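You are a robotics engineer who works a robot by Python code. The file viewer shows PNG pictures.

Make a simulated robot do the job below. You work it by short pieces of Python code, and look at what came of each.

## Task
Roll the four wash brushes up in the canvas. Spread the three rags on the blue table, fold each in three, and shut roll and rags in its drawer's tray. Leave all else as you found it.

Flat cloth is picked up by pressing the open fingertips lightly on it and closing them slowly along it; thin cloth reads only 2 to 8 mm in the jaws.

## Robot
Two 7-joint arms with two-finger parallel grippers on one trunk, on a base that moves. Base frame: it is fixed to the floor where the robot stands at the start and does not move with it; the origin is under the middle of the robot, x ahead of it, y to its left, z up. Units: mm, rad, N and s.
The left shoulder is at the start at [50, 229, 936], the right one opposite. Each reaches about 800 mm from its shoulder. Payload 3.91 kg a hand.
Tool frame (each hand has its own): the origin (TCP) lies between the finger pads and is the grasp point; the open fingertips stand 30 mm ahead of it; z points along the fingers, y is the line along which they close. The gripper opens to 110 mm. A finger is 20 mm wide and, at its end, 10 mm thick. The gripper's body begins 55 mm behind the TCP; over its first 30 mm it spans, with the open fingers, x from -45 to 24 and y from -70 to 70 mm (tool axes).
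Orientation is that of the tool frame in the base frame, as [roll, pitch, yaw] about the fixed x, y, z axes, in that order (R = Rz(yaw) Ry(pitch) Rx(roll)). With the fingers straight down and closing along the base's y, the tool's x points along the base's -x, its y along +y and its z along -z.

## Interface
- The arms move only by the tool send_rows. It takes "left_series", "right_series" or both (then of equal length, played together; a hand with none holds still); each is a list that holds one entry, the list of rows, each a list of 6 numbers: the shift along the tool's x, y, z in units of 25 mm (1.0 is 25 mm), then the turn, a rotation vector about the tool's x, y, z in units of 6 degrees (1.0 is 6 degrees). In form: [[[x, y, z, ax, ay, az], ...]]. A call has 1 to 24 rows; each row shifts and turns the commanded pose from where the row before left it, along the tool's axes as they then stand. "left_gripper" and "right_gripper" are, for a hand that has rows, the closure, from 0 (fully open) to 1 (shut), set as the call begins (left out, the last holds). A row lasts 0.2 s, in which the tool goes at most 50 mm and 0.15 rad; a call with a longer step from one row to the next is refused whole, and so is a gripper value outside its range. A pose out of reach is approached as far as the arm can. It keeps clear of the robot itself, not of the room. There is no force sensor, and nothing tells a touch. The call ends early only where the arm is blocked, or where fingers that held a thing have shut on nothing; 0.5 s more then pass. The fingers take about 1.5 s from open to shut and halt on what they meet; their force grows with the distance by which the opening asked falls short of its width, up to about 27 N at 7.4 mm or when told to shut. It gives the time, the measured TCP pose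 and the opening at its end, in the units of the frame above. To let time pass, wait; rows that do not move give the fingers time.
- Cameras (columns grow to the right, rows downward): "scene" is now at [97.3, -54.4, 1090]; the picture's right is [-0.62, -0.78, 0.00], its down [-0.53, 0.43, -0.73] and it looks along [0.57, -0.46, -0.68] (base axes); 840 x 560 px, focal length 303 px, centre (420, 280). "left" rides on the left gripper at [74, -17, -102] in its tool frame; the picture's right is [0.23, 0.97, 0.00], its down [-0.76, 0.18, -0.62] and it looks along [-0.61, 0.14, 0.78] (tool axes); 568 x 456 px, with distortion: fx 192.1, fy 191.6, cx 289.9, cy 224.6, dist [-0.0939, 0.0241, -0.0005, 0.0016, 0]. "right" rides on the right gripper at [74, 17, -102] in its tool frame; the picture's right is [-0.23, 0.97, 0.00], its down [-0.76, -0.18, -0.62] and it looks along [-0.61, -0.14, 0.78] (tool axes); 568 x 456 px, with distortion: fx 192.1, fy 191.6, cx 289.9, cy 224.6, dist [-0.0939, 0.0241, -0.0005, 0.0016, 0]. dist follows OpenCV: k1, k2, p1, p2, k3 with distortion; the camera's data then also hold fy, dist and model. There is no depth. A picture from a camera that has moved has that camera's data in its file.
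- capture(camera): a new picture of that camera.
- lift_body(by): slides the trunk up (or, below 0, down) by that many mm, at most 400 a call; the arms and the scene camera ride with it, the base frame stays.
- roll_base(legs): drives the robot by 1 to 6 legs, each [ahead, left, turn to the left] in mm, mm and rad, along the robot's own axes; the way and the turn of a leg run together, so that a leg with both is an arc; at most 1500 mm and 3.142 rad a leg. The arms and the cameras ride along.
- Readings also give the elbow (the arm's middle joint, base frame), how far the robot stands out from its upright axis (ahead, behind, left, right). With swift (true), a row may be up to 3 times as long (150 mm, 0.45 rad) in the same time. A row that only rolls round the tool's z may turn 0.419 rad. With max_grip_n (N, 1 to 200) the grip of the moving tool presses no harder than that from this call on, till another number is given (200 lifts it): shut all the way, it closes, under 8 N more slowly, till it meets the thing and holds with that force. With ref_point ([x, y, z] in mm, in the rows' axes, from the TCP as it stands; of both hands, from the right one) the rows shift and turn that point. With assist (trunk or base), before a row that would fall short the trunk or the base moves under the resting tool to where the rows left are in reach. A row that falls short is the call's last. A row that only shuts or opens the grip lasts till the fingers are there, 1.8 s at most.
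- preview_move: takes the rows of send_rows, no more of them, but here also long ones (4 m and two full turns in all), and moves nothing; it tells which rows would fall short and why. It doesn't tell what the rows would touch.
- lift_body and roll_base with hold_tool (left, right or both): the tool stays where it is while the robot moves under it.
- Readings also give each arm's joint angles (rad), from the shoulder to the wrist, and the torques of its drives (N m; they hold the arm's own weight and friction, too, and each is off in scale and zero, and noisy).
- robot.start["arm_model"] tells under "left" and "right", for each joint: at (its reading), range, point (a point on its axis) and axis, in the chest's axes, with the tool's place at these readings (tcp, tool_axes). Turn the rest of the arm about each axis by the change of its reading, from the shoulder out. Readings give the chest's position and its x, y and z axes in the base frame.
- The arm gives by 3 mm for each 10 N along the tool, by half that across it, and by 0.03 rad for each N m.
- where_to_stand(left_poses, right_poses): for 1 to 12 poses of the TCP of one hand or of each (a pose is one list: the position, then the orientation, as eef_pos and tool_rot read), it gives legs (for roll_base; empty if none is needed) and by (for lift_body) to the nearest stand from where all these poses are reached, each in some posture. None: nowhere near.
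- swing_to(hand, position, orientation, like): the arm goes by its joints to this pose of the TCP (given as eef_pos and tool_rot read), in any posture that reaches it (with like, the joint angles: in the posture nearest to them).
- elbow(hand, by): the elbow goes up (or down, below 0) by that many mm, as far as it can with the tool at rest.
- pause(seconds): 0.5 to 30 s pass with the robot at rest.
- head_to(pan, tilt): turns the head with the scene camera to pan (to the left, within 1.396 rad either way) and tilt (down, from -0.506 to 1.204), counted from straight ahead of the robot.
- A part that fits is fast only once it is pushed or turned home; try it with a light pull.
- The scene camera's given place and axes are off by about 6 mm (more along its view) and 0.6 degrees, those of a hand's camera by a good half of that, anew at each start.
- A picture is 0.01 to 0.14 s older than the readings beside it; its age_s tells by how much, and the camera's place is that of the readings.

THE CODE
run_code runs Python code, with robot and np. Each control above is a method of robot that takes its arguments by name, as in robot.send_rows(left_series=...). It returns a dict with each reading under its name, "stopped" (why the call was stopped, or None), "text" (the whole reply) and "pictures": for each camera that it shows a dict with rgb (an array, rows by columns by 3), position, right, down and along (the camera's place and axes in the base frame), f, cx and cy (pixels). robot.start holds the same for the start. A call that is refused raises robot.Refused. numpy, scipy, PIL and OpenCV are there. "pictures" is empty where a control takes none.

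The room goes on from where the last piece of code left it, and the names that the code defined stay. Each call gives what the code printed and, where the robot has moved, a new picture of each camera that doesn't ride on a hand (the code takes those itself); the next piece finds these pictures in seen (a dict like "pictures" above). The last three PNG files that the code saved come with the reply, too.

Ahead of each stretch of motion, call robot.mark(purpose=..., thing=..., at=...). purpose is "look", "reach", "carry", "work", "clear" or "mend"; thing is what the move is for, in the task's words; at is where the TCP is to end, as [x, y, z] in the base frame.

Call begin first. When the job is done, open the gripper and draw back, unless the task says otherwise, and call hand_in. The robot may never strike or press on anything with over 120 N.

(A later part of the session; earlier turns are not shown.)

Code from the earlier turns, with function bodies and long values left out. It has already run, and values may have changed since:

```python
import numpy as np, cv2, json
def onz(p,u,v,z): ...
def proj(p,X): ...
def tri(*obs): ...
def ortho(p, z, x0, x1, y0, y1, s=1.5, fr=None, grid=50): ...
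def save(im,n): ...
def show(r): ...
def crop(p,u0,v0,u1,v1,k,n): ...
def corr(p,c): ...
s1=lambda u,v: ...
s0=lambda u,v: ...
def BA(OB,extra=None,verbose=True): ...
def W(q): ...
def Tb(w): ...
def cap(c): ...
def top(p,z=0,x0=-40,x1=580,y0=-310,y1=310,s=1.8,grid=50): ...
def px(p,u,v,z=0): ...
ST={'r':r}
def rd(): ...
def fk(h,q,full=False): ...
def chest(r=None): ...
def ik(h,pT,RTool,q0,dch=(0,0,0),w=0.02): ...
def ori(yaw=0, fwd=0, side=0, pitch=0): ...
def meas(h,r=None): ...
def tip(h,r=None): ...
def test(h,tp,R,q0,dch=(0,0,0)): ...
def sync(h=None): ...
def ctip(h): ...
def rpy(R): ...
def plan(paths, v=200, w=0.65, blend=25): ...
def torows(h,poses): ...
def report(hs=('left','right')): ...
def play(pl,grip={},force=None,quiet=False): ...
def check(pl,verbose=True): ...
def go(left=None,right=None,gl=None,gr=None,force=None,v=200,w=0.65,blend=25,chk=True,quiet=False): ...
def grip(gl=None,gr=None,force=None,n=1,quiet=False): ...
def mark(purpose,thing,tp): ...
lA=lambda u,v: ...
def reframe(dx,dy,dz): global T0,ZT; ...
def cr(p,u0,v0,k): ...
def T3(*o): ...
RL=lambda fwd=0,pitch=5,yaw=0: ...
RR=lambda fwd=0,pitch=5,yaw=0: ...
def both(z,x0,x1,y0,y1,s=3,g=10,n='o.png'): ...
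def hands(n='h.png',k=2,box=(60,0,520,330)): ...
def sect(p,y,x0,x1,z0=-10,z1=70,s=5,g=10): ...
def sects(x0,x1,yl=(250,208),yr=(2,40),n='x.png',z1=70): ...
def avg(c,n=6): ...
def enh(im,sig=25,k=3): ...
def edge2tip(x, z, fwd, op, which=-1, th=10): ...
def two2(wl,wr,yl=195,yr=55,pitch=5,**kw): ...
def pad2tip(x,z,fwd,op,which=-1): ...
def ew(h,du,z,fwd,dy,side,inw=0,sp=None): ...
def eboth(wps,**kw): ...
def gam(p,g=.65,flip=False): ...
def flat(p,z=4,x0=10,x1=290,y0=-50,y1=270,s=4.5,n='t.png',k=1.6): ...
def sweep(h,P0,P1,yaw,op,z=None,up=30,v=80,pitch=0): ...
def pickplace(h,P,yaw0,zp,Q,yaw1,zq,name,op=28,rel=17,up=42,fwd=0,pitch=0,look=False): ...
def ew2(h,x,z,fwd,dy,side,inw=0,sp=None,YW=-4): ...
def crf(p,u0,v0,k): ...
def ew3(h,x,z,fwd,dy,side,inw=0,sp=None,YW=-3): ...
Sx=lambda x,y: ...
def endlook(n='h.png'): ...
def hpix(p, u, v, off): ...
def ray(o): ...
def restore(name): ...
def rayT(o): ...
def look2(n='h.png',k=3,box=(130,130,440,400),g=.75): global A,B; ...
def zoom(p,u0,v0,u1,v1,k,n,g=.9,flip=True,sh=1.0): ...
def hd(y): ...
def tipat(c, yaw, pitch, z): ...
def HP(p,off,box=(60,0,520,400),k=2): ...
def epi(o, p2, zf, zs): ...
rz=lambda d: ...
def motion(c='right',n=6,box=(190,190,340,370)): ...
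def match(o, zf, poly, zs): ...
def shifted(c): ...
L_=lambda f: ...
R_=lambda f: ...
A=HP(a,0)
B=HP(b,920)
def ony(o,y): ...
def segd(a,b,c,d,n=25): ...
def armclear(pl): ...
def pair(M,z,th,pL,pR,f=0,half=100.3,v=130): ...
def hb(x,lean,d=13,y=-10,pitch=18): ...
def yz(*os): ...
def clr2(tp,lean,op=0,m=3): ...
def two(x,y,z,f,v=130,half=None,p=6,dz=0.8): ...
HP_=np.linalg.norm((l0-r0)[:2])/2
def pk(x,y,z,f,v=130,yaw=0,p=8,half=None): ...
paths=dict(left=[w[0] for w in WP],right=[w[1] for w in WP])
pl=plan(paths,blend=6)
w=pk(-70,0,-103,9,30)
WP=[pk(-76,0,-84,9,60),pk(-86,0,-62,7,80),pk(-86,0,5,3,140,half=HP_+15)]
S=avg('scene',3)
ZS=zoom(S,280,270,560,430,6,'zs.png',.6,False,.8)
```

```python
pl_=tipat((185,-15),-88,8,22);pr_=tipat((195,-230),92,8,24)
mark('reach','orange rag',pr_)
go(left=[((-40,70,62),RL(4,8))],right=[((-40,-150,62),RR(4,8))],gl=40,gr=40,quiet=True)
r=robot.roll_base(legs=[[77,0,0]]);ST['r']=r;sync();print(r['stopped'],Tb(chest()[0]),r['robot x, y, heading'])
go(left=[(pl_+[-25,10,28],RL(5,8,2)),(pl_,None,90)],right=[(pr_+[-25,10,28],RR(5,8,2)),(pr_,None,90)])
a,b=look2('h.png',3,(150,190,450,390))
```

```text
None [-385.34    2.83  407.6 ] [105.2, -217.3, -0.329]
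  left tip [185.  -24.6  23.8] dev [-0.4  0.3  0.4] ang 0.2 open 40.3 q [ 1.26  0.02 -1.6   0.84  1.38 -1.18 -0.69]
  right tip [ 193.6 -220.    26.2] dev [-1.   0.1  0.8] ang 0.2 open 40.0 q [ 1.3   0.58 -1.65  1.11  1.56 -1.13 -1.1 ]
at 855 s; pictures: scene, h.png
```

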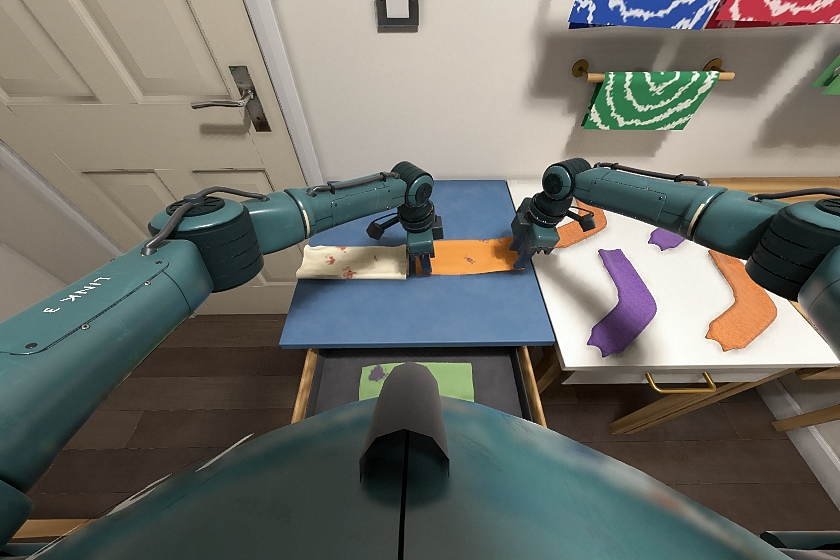

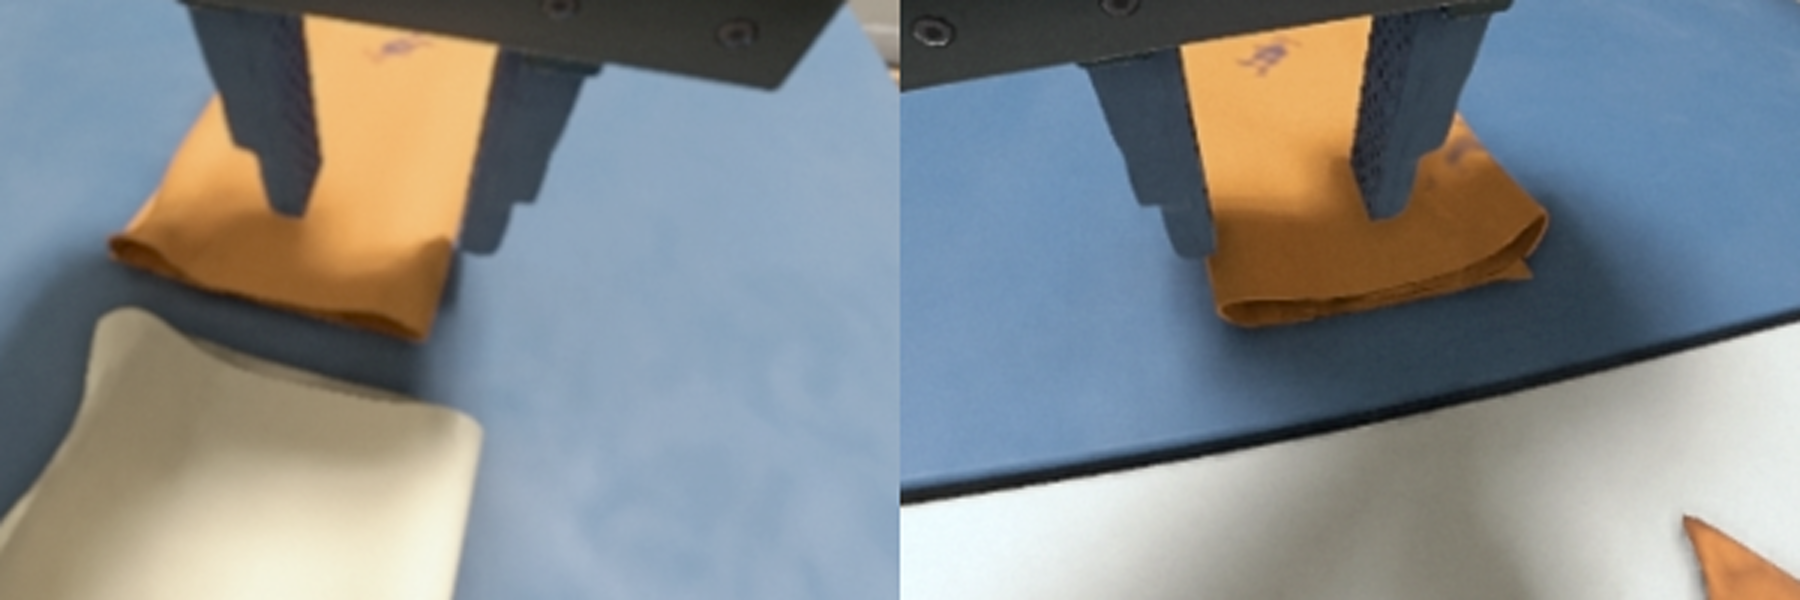

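```python
print('L',px(*A(430,335),5).round(1),px(*A(453,250),7).round(1),px(*A(495,50),8).round(1))
print('R',px(*B(1216,310),7).round(1),px(*B(1206,258),7).round(1),px(*B(1181,50),8).round(1))
a=avg('left',8);b=avg('right',8)
ZA=zoom(a,180,255,310,315,10,'za.png',.7,True,1)
ZB=zoom(b,245,245,375,305,10,'zb.png',.7,True,1)
```

```text
L [167.7   1.7   5. ] [166.4 -24.4   7. ] [ 166.2 -123.2    8. ]
R [ 174.  -236.9    7. ] [ 173.1 -220.3    7. ] [ 173.  -120.6    8. ]
at 855 s; pictures: za.png, zb.png
```

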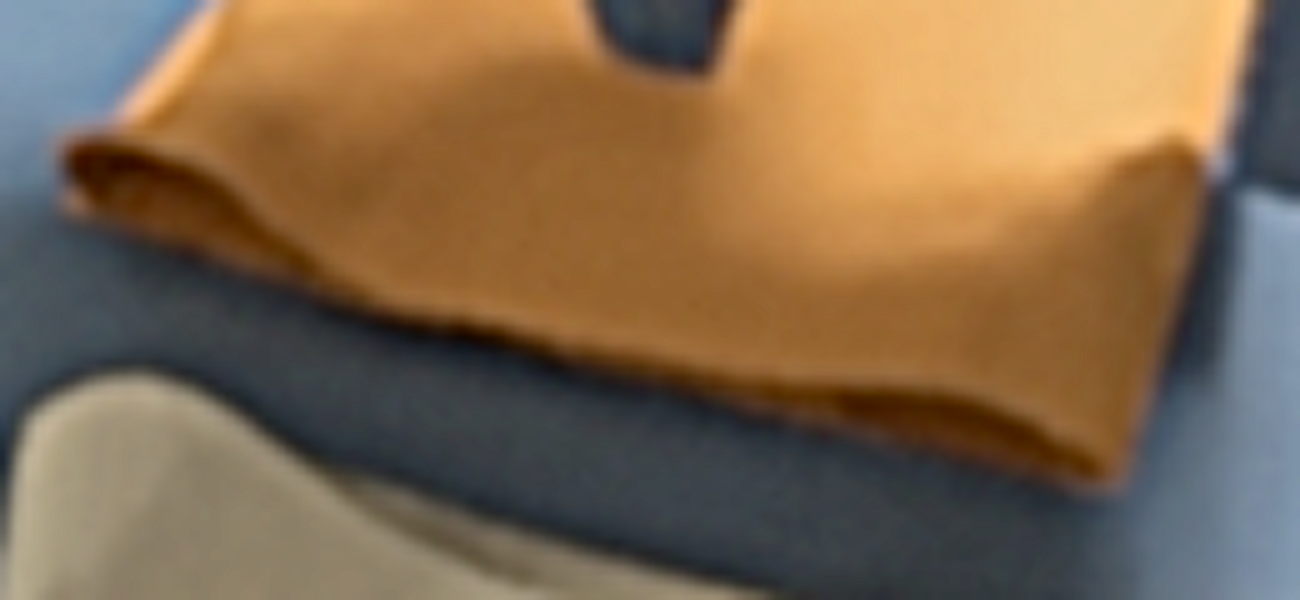

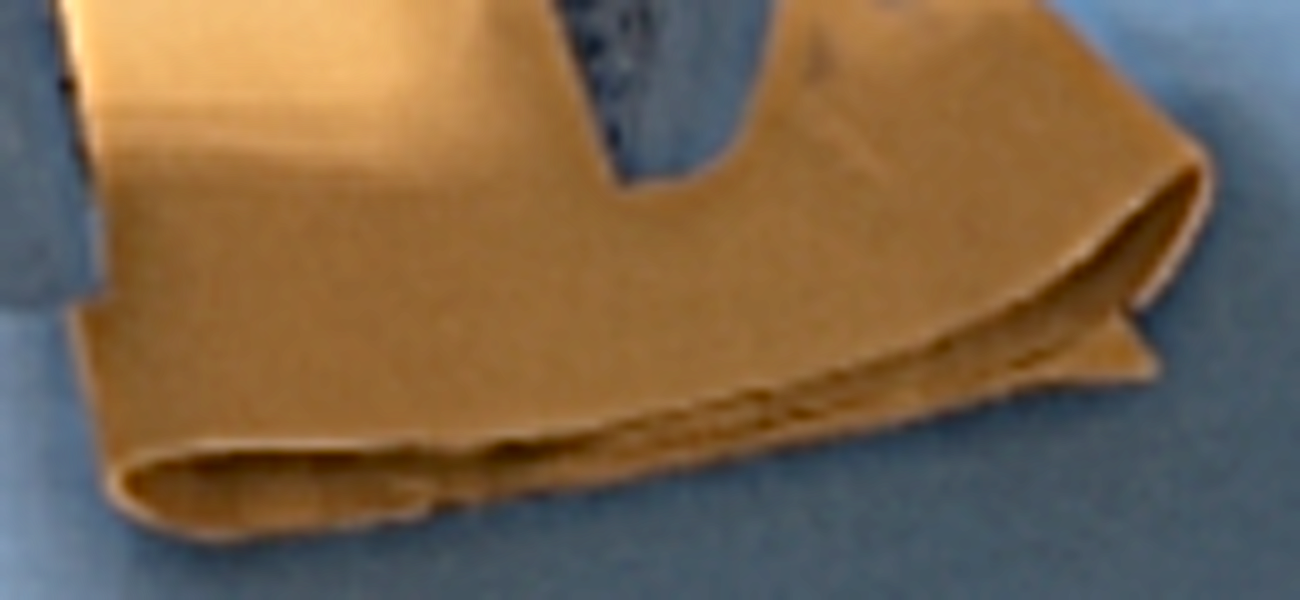

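```python
print(px(*ZB(390,490),3).round(1),px(*ZA(830,405),3).round(1))
pl_=tipat((184.5,-15),-88,8,-0.4);pr_=tipat((192.5,-230),92,8,0.6)
go(left=[(pl_+[0,0,14],None,50),(pl_,None,40)],right=[(pr_+[0,0,14],None,50),(pr_,None,40)],gl=46,gr=46,blend=4)
go(left=[(pl_+[10,0.3,-0.3],RL(3,8,2),16)],right=[(pr_+[10,0.3,-0.3],RR(3,8,2),16)],gl=0,gr=0,force=20,quiet=True)
grip(0,0,20)
a,b=look2('h.png',4,(190,220,400,360),.7)
S=avg('scene',3);ZS=zoom(S,400,220,560,300,9,'zs.png',.9,False,1.0)
```

```text
[ 197. -239.    3.] [193.1   1.    3. ]
  left tip [185.  -24.5   3.1] dev [0.2 0.4 2.1] ang 0.2 open 46.2 q [ 1.22 -0.01 -1.6   0.78  1.37 -1.15 -0.72]
  right tip [ 192.1 -220.1    4.7] dev [-0.1 -0.   2.7] ang 0.2 open 45.5 q [ 1.26  0.56 -1.65  1.07  1.54 -1.09 -1.12]
  left tip [194.1 -25.5   5.5] dev [-0.8 -0.9  4.8] ang 0.4 open 5.9 q [ 1.23 -0.08 -1.57  0.63  1.4  -1.17 -0.82]
  right tip [ 201.4 -219.8    5.2] dev [-0.8  0.   3.6] ang 0.4 open 4.4 q [ 1.26  0.5  -1.63  0.95  1.58 -1.14 -1.18]
at 858 s; pictures: scene, h.png, zs.png
```

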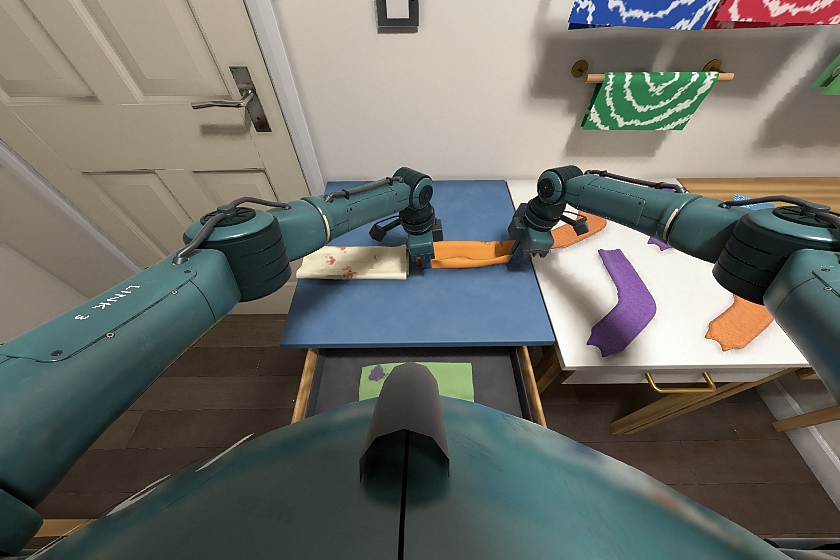

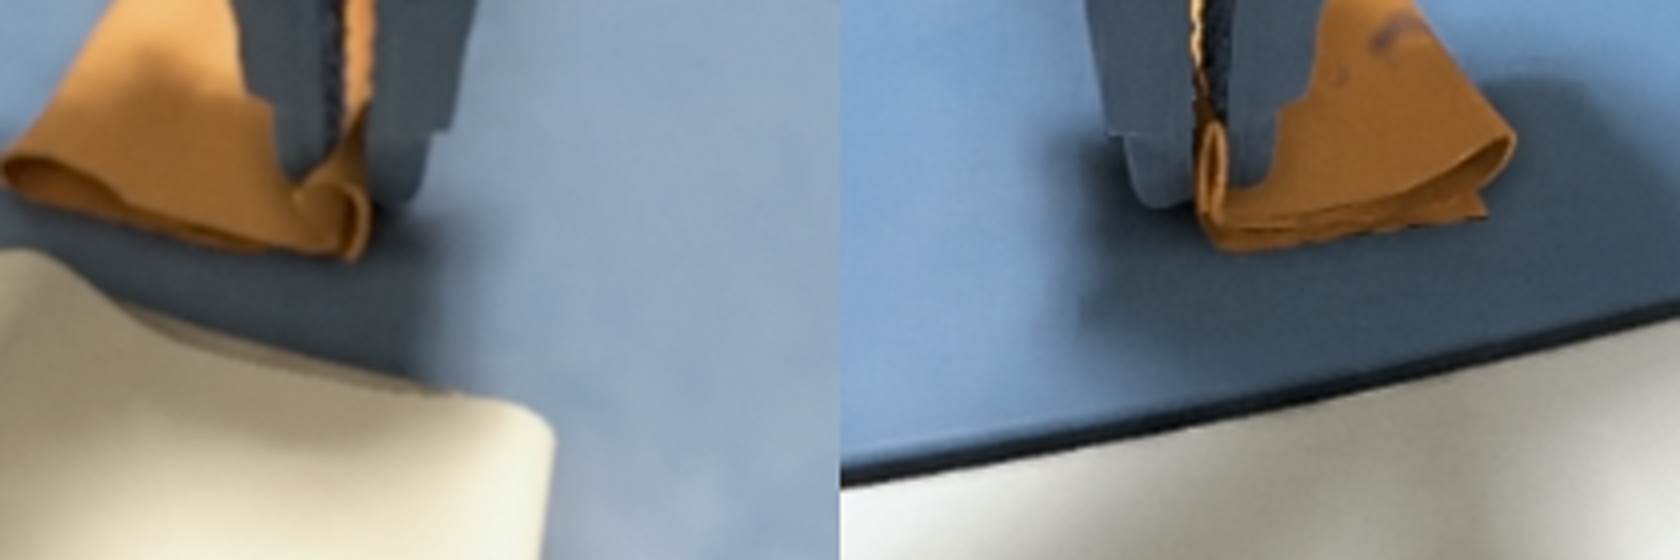

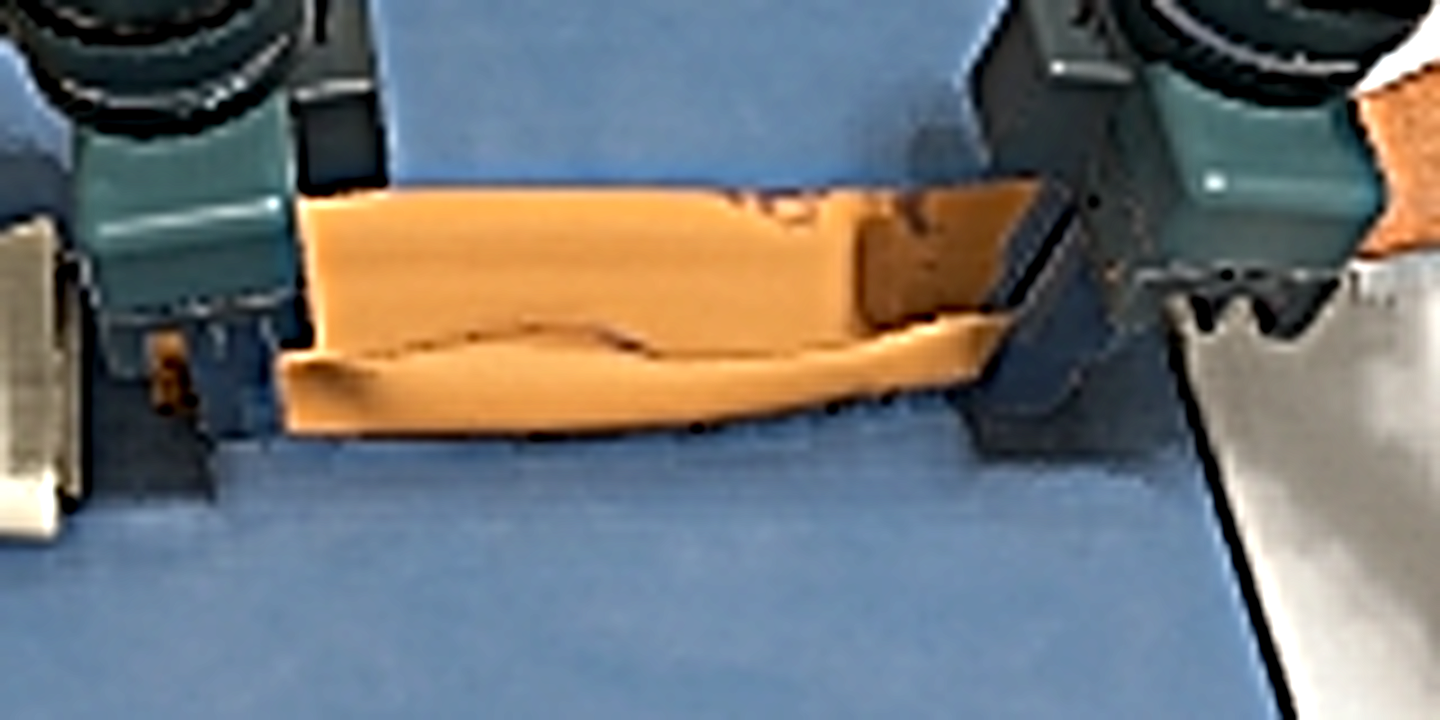

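```python
l0=ctip('left');r0=ctip('right');HP_=np.linalg.norm((l0-r0)[:2])/2;print(HP_,(l0+r0)/2)
WP=[pk(172,-122,42,8,100,2),pk(135,-116,85,12,120,1),pk(40,-50,88,14)]
mark('carry','orange rag',(-70,-98,-92))
go(left=[w[0] for w in WP],right=[w[1] for w in WP])
S=avg('scene',2)
ZS=zoom(S,340,250,560,380,6,'zs.png',.8,False,.8)
a,b=look2('h.png',4,(190,220,400,390),.7)
```

```text
97.67174066336653 [ 198.5  -122.2     1.19]
  left tip [39.3 48.1 89. ] dev [-0.7  0.5  1. ] ang 0.3 open 3.0 q [ 1.39  0.54 -1.73  1.97  1.09 -1.24 -0.06]
  right tip [  39.3 -148.1   89.7] dev [-0.7 -0.5  0.9] ang 0.3 open 4.4 q [ 1.38  0.86 -1.72  2.08  1.11 -1.17 -0.28]
at 861 s; pictures: scene, zs.png, h.png
```

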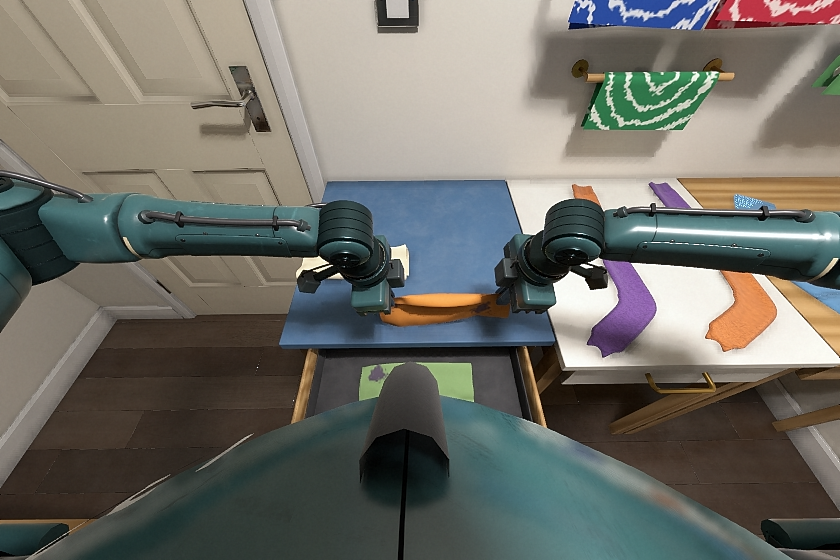

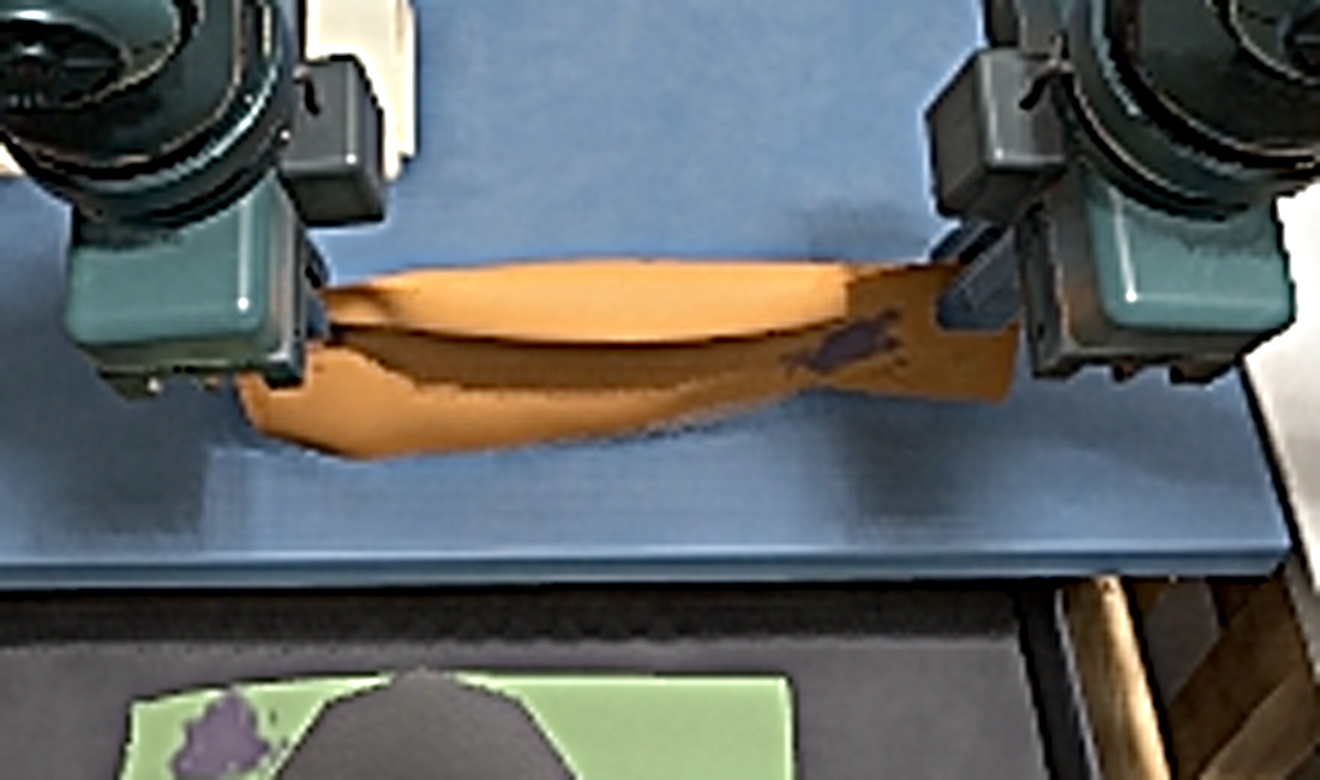

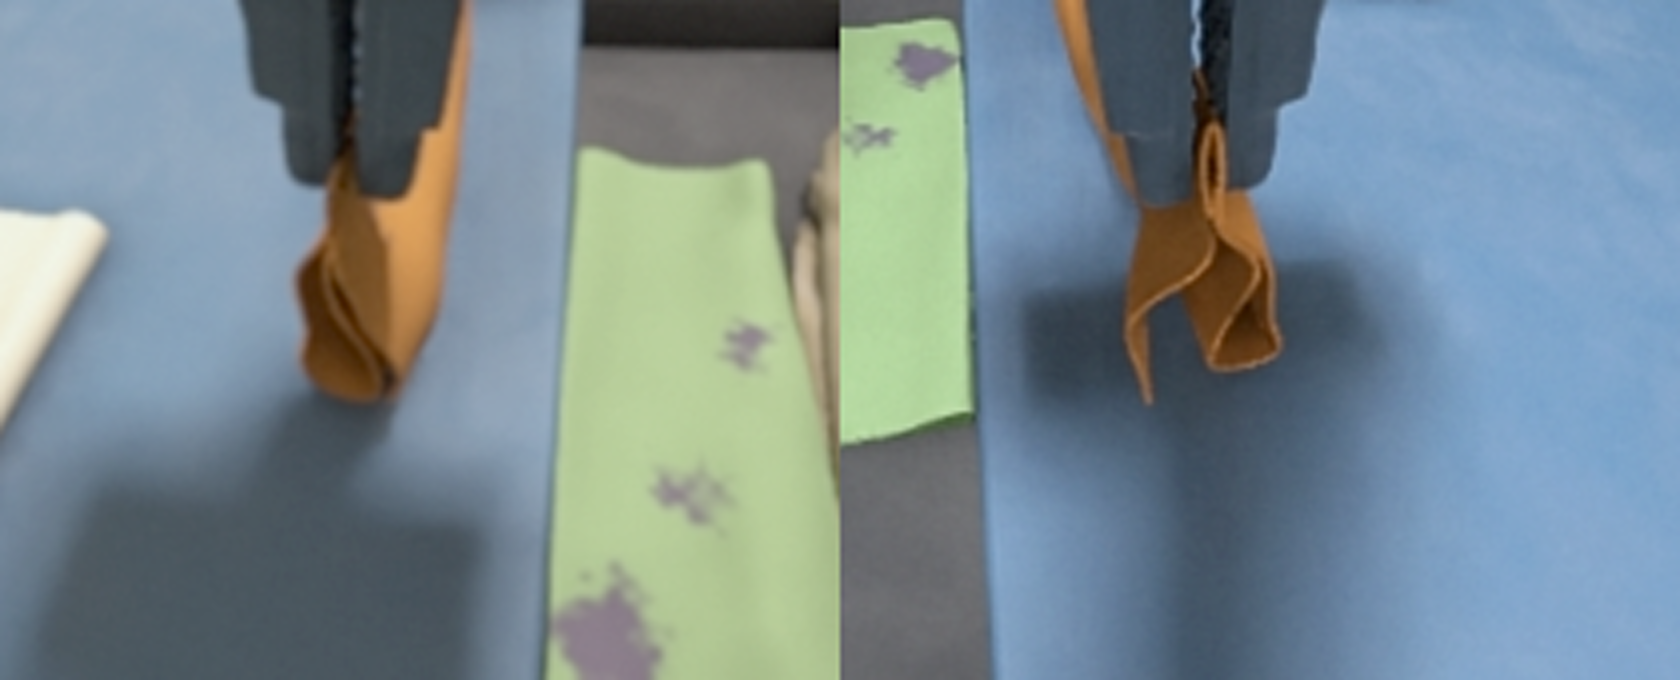

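```python
print([ony(B(1150,403),y) for y in (-162,-170)],[ony(B(1240,368),y) for y in (-160,-168)],[ony(A(390,392),y) for y in (66,74)])
WP=[pk(-32,-5,75,16),pk(-40,-2,20,22,110),pk(-24,-2,-28,37,80)]
paths=dict(left=[w[0] for w in WP],right=[w[1] for w in WP])
pl=plan(paths);check(pl)
print(np.array([clr2(p+R[:,2]*30,np.degrees(np.arctan2(R[0,2],-R[2,2]))) for p,R in pl['left'][2:]]).min(0))
r=robot.preview_move(left_series=[torows('left',pl['left'])],right_series=[torows('right',pl['right'])]);print(r['text'][:300])
if r['text'].startswith('every'):
    go(**paths)
    S=avg('scene',2)
    ZS=zoom(S,300,300,540,430,6,'zs.png',.7,False,.8)
    a,b=look2('h.png',3,(130,190,430,420),.55)
```

```text
[array([  44., -162.,    4.]), array([  39., -170.,   24.])] [array([  68., -160.,   13.]), array([  60., -168.,   32.])] [array([42., 66., 14.]), array([37., 74., 34.])]
check left rows 9 worst 0.0 qend [ 1.    0.65 -2.01  2.12  0.02 -1.27  0.36] q4min 2.06
check right rows 9 worst 0.0 qend [ 0.96  0.68 -1.96  2.12  0.01 -1.25  0.3 ] q4min 2.12
[16. 46. 58. 75.]
every row is in reach
  left tip [-24.5  95.1 -28.2] dev [-0.5 -0.6 -0.2] ang 0.3 open 3.0 q [ 1.    0.64 -2.02  2.12  0.02 -1.27  0.36]
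  right tip [-25.  -99.2 -26.6] dev [-1.   0.5  0.6] ang 0.3 open 4.4 q [ 0.96  0.68 -1.97  2.12  0.01 -1.25  0.31]
at 864 s; pictures: scene, zs.png, h.png
```

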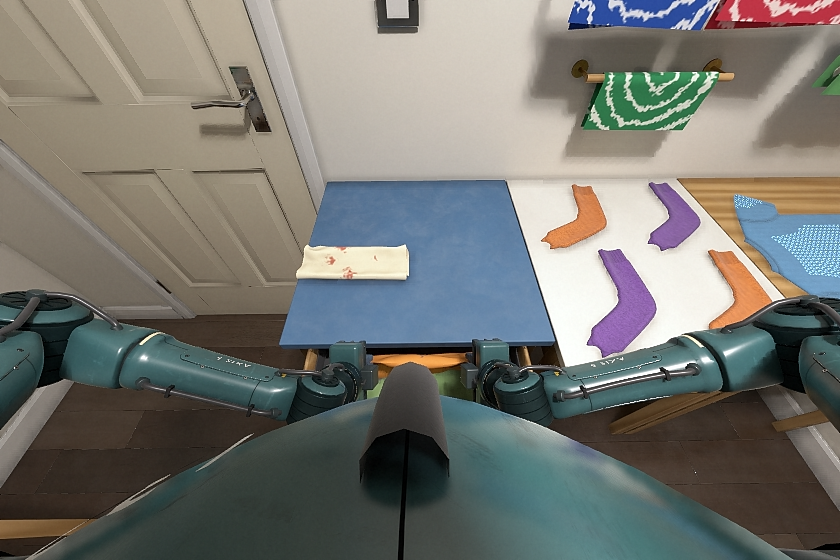

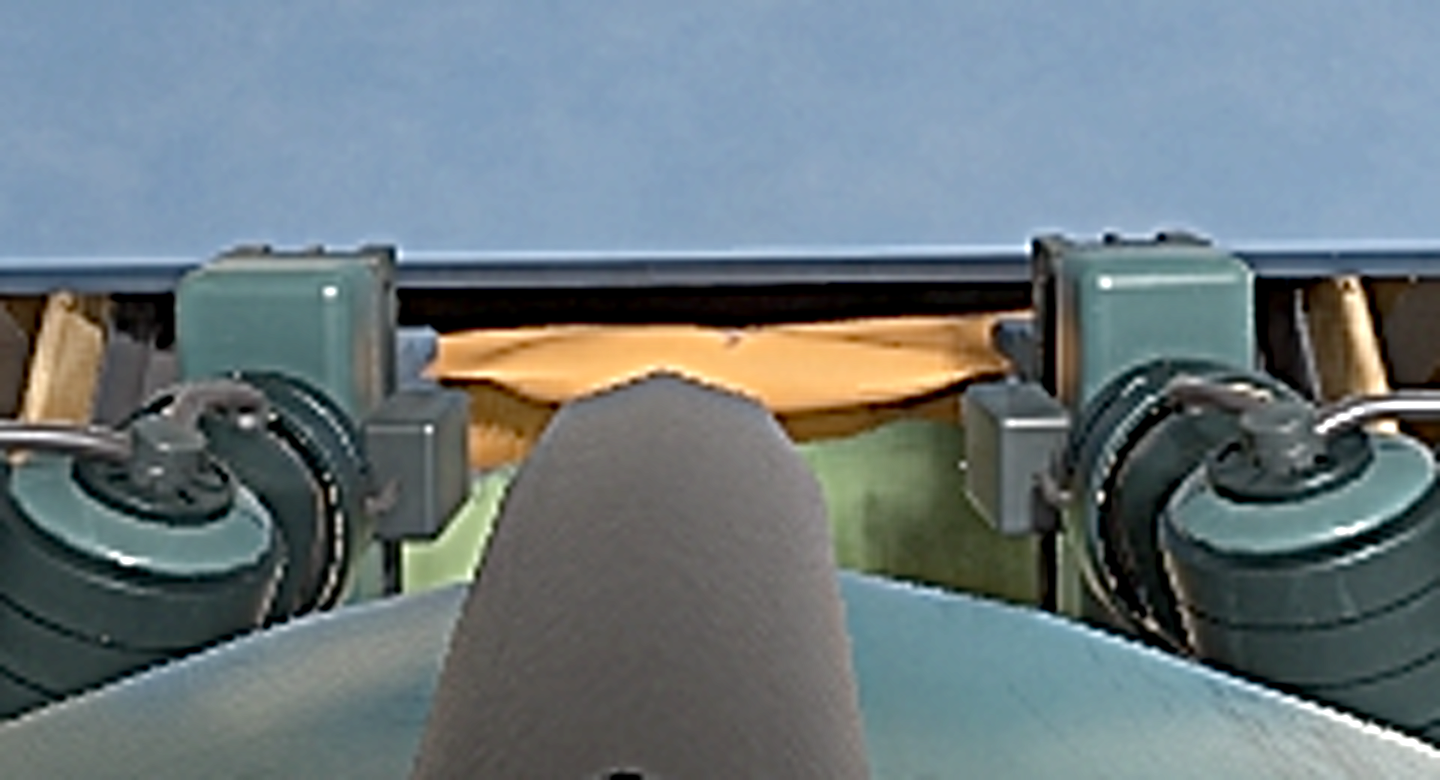

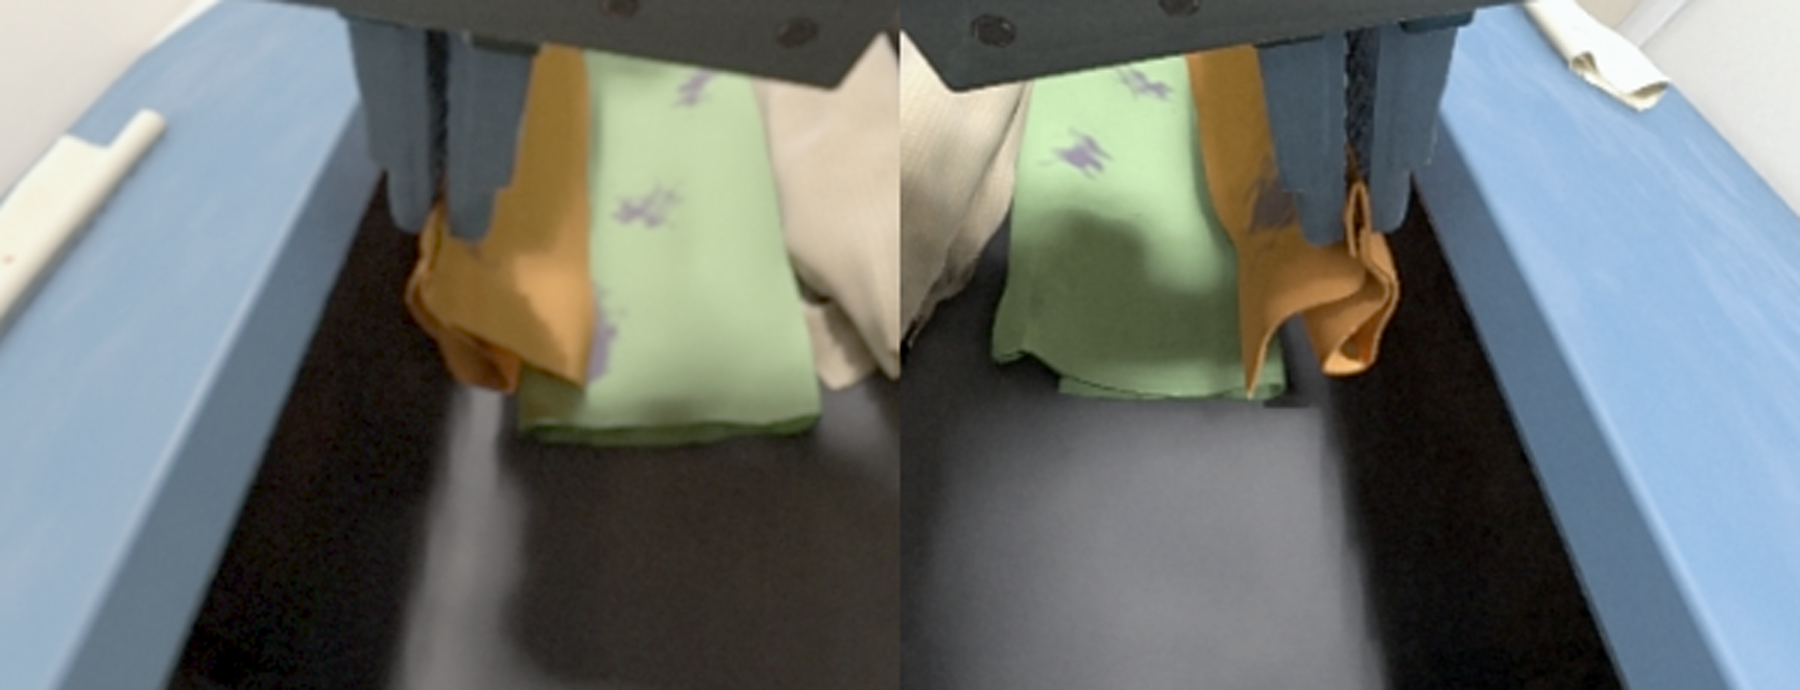

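```python
print('L',[ony(A(583,385),y) for y in (112,120)],'R',[ony(B(1251,395),y) for y in (-115,-122)])
print('mid',T3(A(586,55),B(1188,60)))
print('scene',[px(*ZS(u,v),-92).round() for u,v in [(480,470),(810,443),(900,422),(960,425)]])
print('loop',[ony(A(505,388),y) for y in (112,120)],[ony(B(1345,372),y) for y in (-112,-120)])
```

```text
L [array([ -30.,  112., -103.]), array([-39., 120., -87.])] R [array([ -11., -115., -103.]), array([ -20., -122.,  -88.])]
mid (array([-45.9,  -2.9, -60.9]), [1.4, 1.4])
scene [array([-37.,  80., -92.]), array([-29., -36., -92.]), array([-21., -69., -92.]), array([-23., -90., -92.])]
loop [array([  -2.,  112., -102.]), array([-13., 120., -85.])] [array([  19., -112.,  -89.]), array([   5., -120.,  -75.])]
at 864 s; pictures: none, as the robot has not moved
```

```python
WP=[pk(-16,-2,-41,41,40),pk(-42,-2,-54,31,70),pk(-68,-2,-72,17,70),pk(-86,-2,-91,5,60)]
paths=dict(left=[w[0] for w in WP],right=[w[1] for w in WP])
pl=plan(paths,blend=4)
print(np.array([clr2(p+R[:,2]*30,np.degrees(np.arctan2(R[0,2],-R[2,2])),4) for p,R in pl['left']]).min(0))
r=robot.preview_move(left_series=[torows('left',pl['left'])],right_series=[torows('right',pl['right'])]);print(r['text'][:300])
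if r['text'].startswith('every'):
    go(**paths,blend=4)
    a,b=look2('h.png',3,(130,190,430,420),.55)
```

```text
[11. 15. 38. 47.]
every row is in reach
  left tip [-85.2  94.9 -90.9] dev [ 0.8 -0.8  0.1] ang 0.3 open 3.0 q [ 1.07  0.59 -2.03  1.94  0.72 -0.98  0.12]
  right tip [-86.2 -99.4 -89. ] dev [-0.2  0.2  1.2] ang 0.3 open 4.4 q [ 1.02  0.63 -1.97  1.95  0.71 -1.    0.05]
at 866 s; pictures: scene, h.png
```

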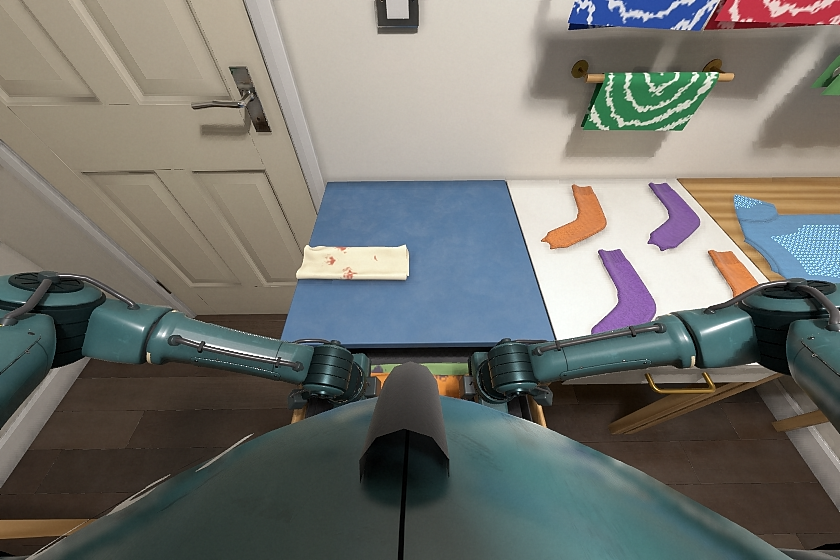

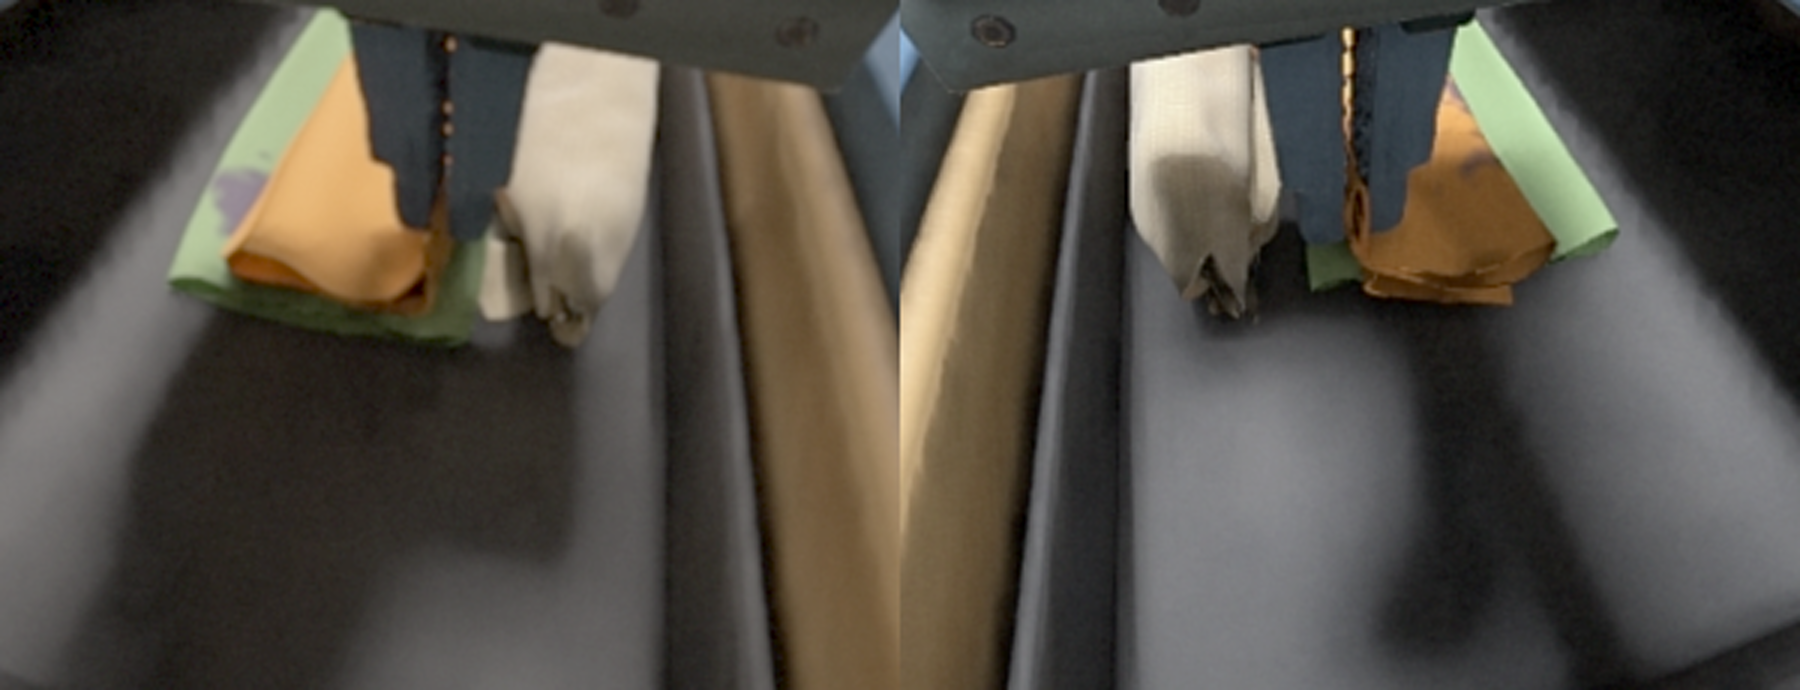

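```python
print(clr2((-75,-96),9,4),clr2((-63,-96),14,4),clr2((-63,-96),14,18))
WP=[pk(-75,-1,-96,9,30),pk(-63,0,-96,14,30)]
go(left=[w[0] for w in WP],right=[w[1] for w in WP],quiet=True,blend=0)
a,b=look2('h0.png',3,(130,190,430,420),.55)
mark('clear','orange rag',(-85,-98,0))
grip(18,18,quiet=True)
WP=[pk(-70,0,-76,13,60),pk(-84,0,-50,9,80),pk(-84,0,15,4,140,half=HP_+15)]
go(left=[w[0] for w in WP],right=[w[1] for w in WP],blend=8)
a,b=look2('h.png',3,(130,150,430,380),.55)
```

```text
[19. 12. 29. 50.] [15. 17. 23. 43.] [15. 17. 23. 43.]
  left tip [-85.2 112.8  15.1] dev [-1.2  0.1  0.1] ang 0.2 open 17.8 q [ 1.28  0.75 -1.95  2.23  0.94 -1.13  0.07]
  right tip [ -84.6 -113.1   17. ] dev [-0.6 -0.5  1.2] ang 0.4 open 18.1 q [ 1.23  0.77 -1.89  2.23  0.94 -1.17  0.02]
at 871 s; pictures: scene, h0.png, h.png
```

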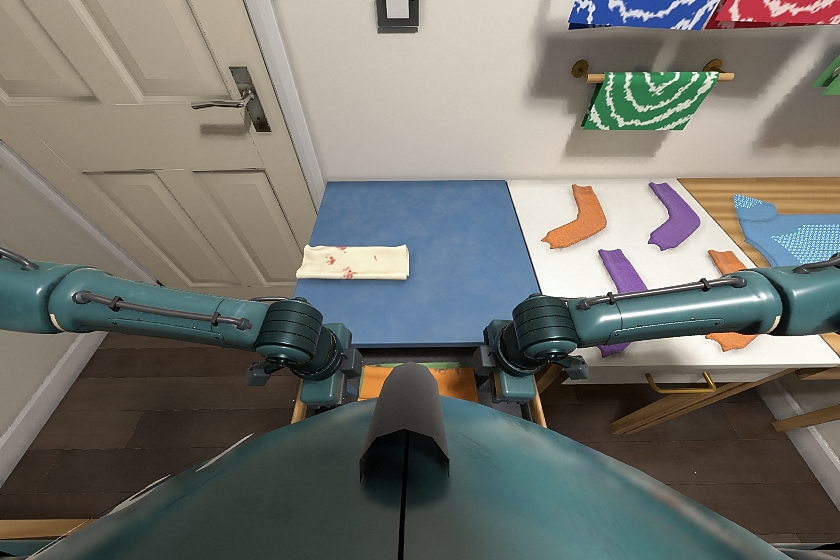

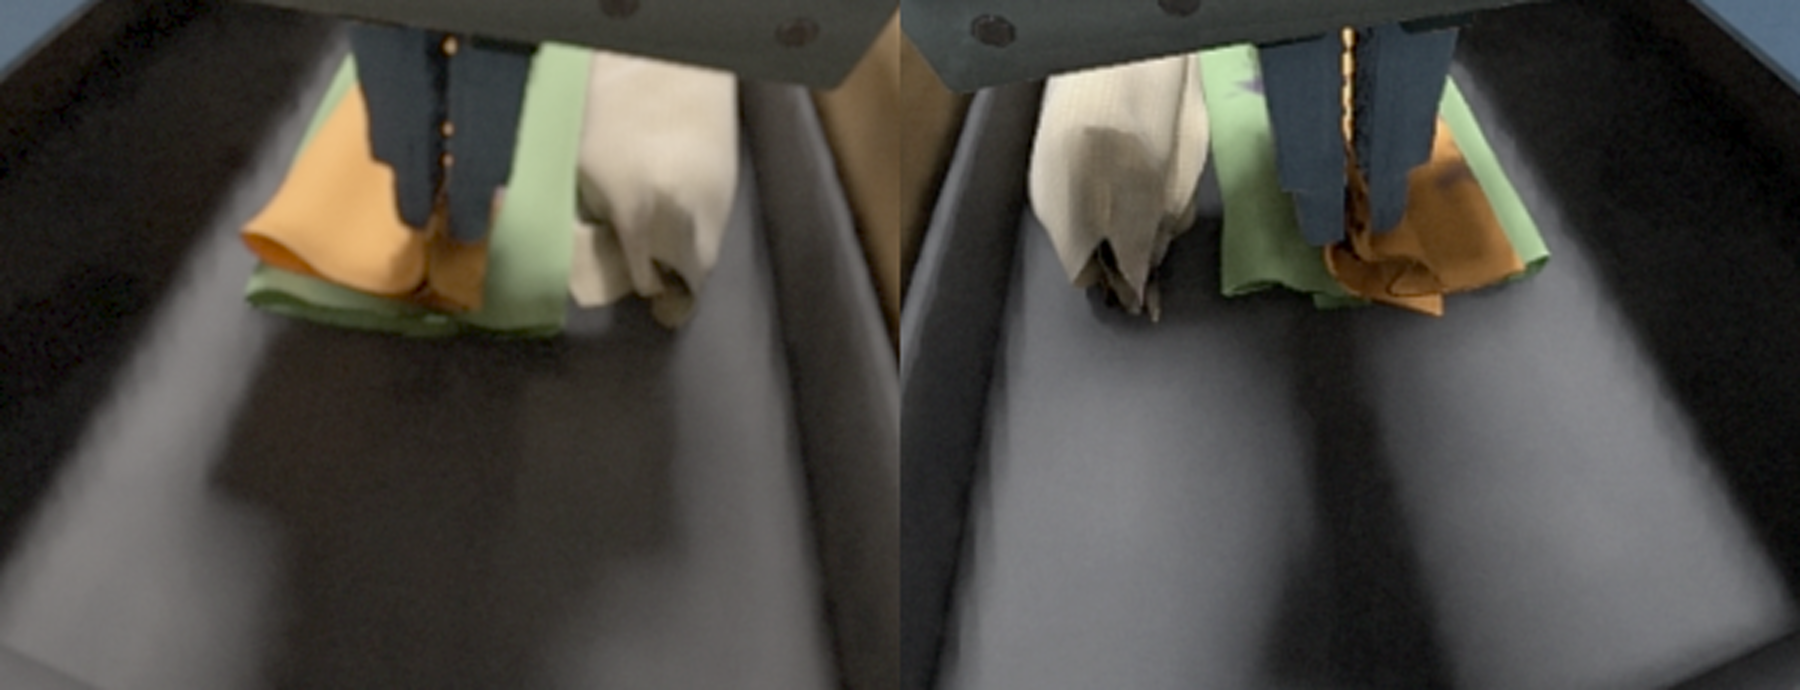

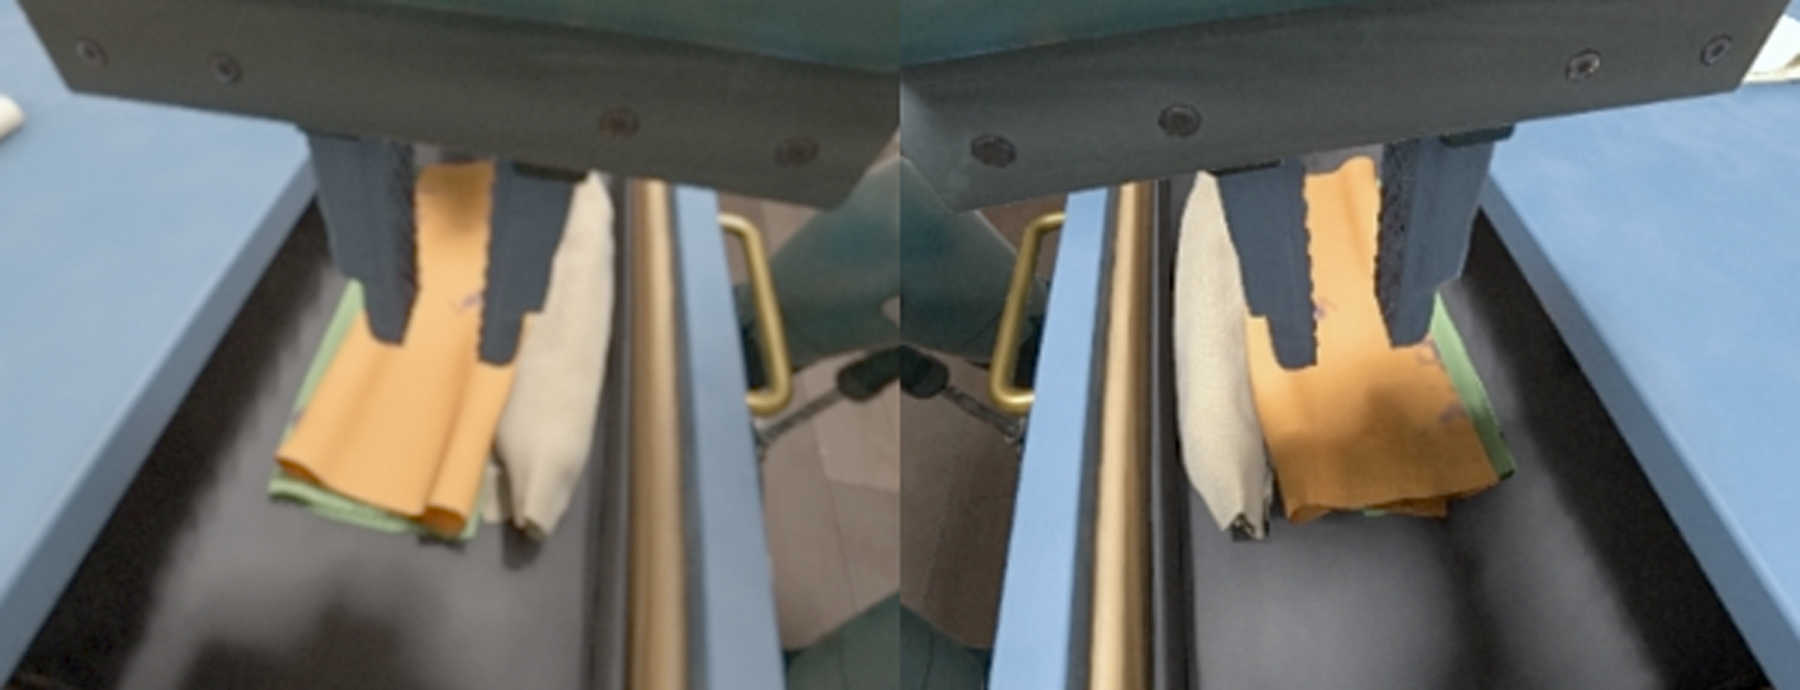

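```python
a=avg('left',12);b=avg('right',12)
ZA=zoom(a,210,275,320,340,12,'za.png',.6,True,1.2)
ZB=zoom(b,240,275,350,340,12,'zb.png',.6,True,1.2)
```

```text
at 871 s; pictures: za.png, zb.png
```

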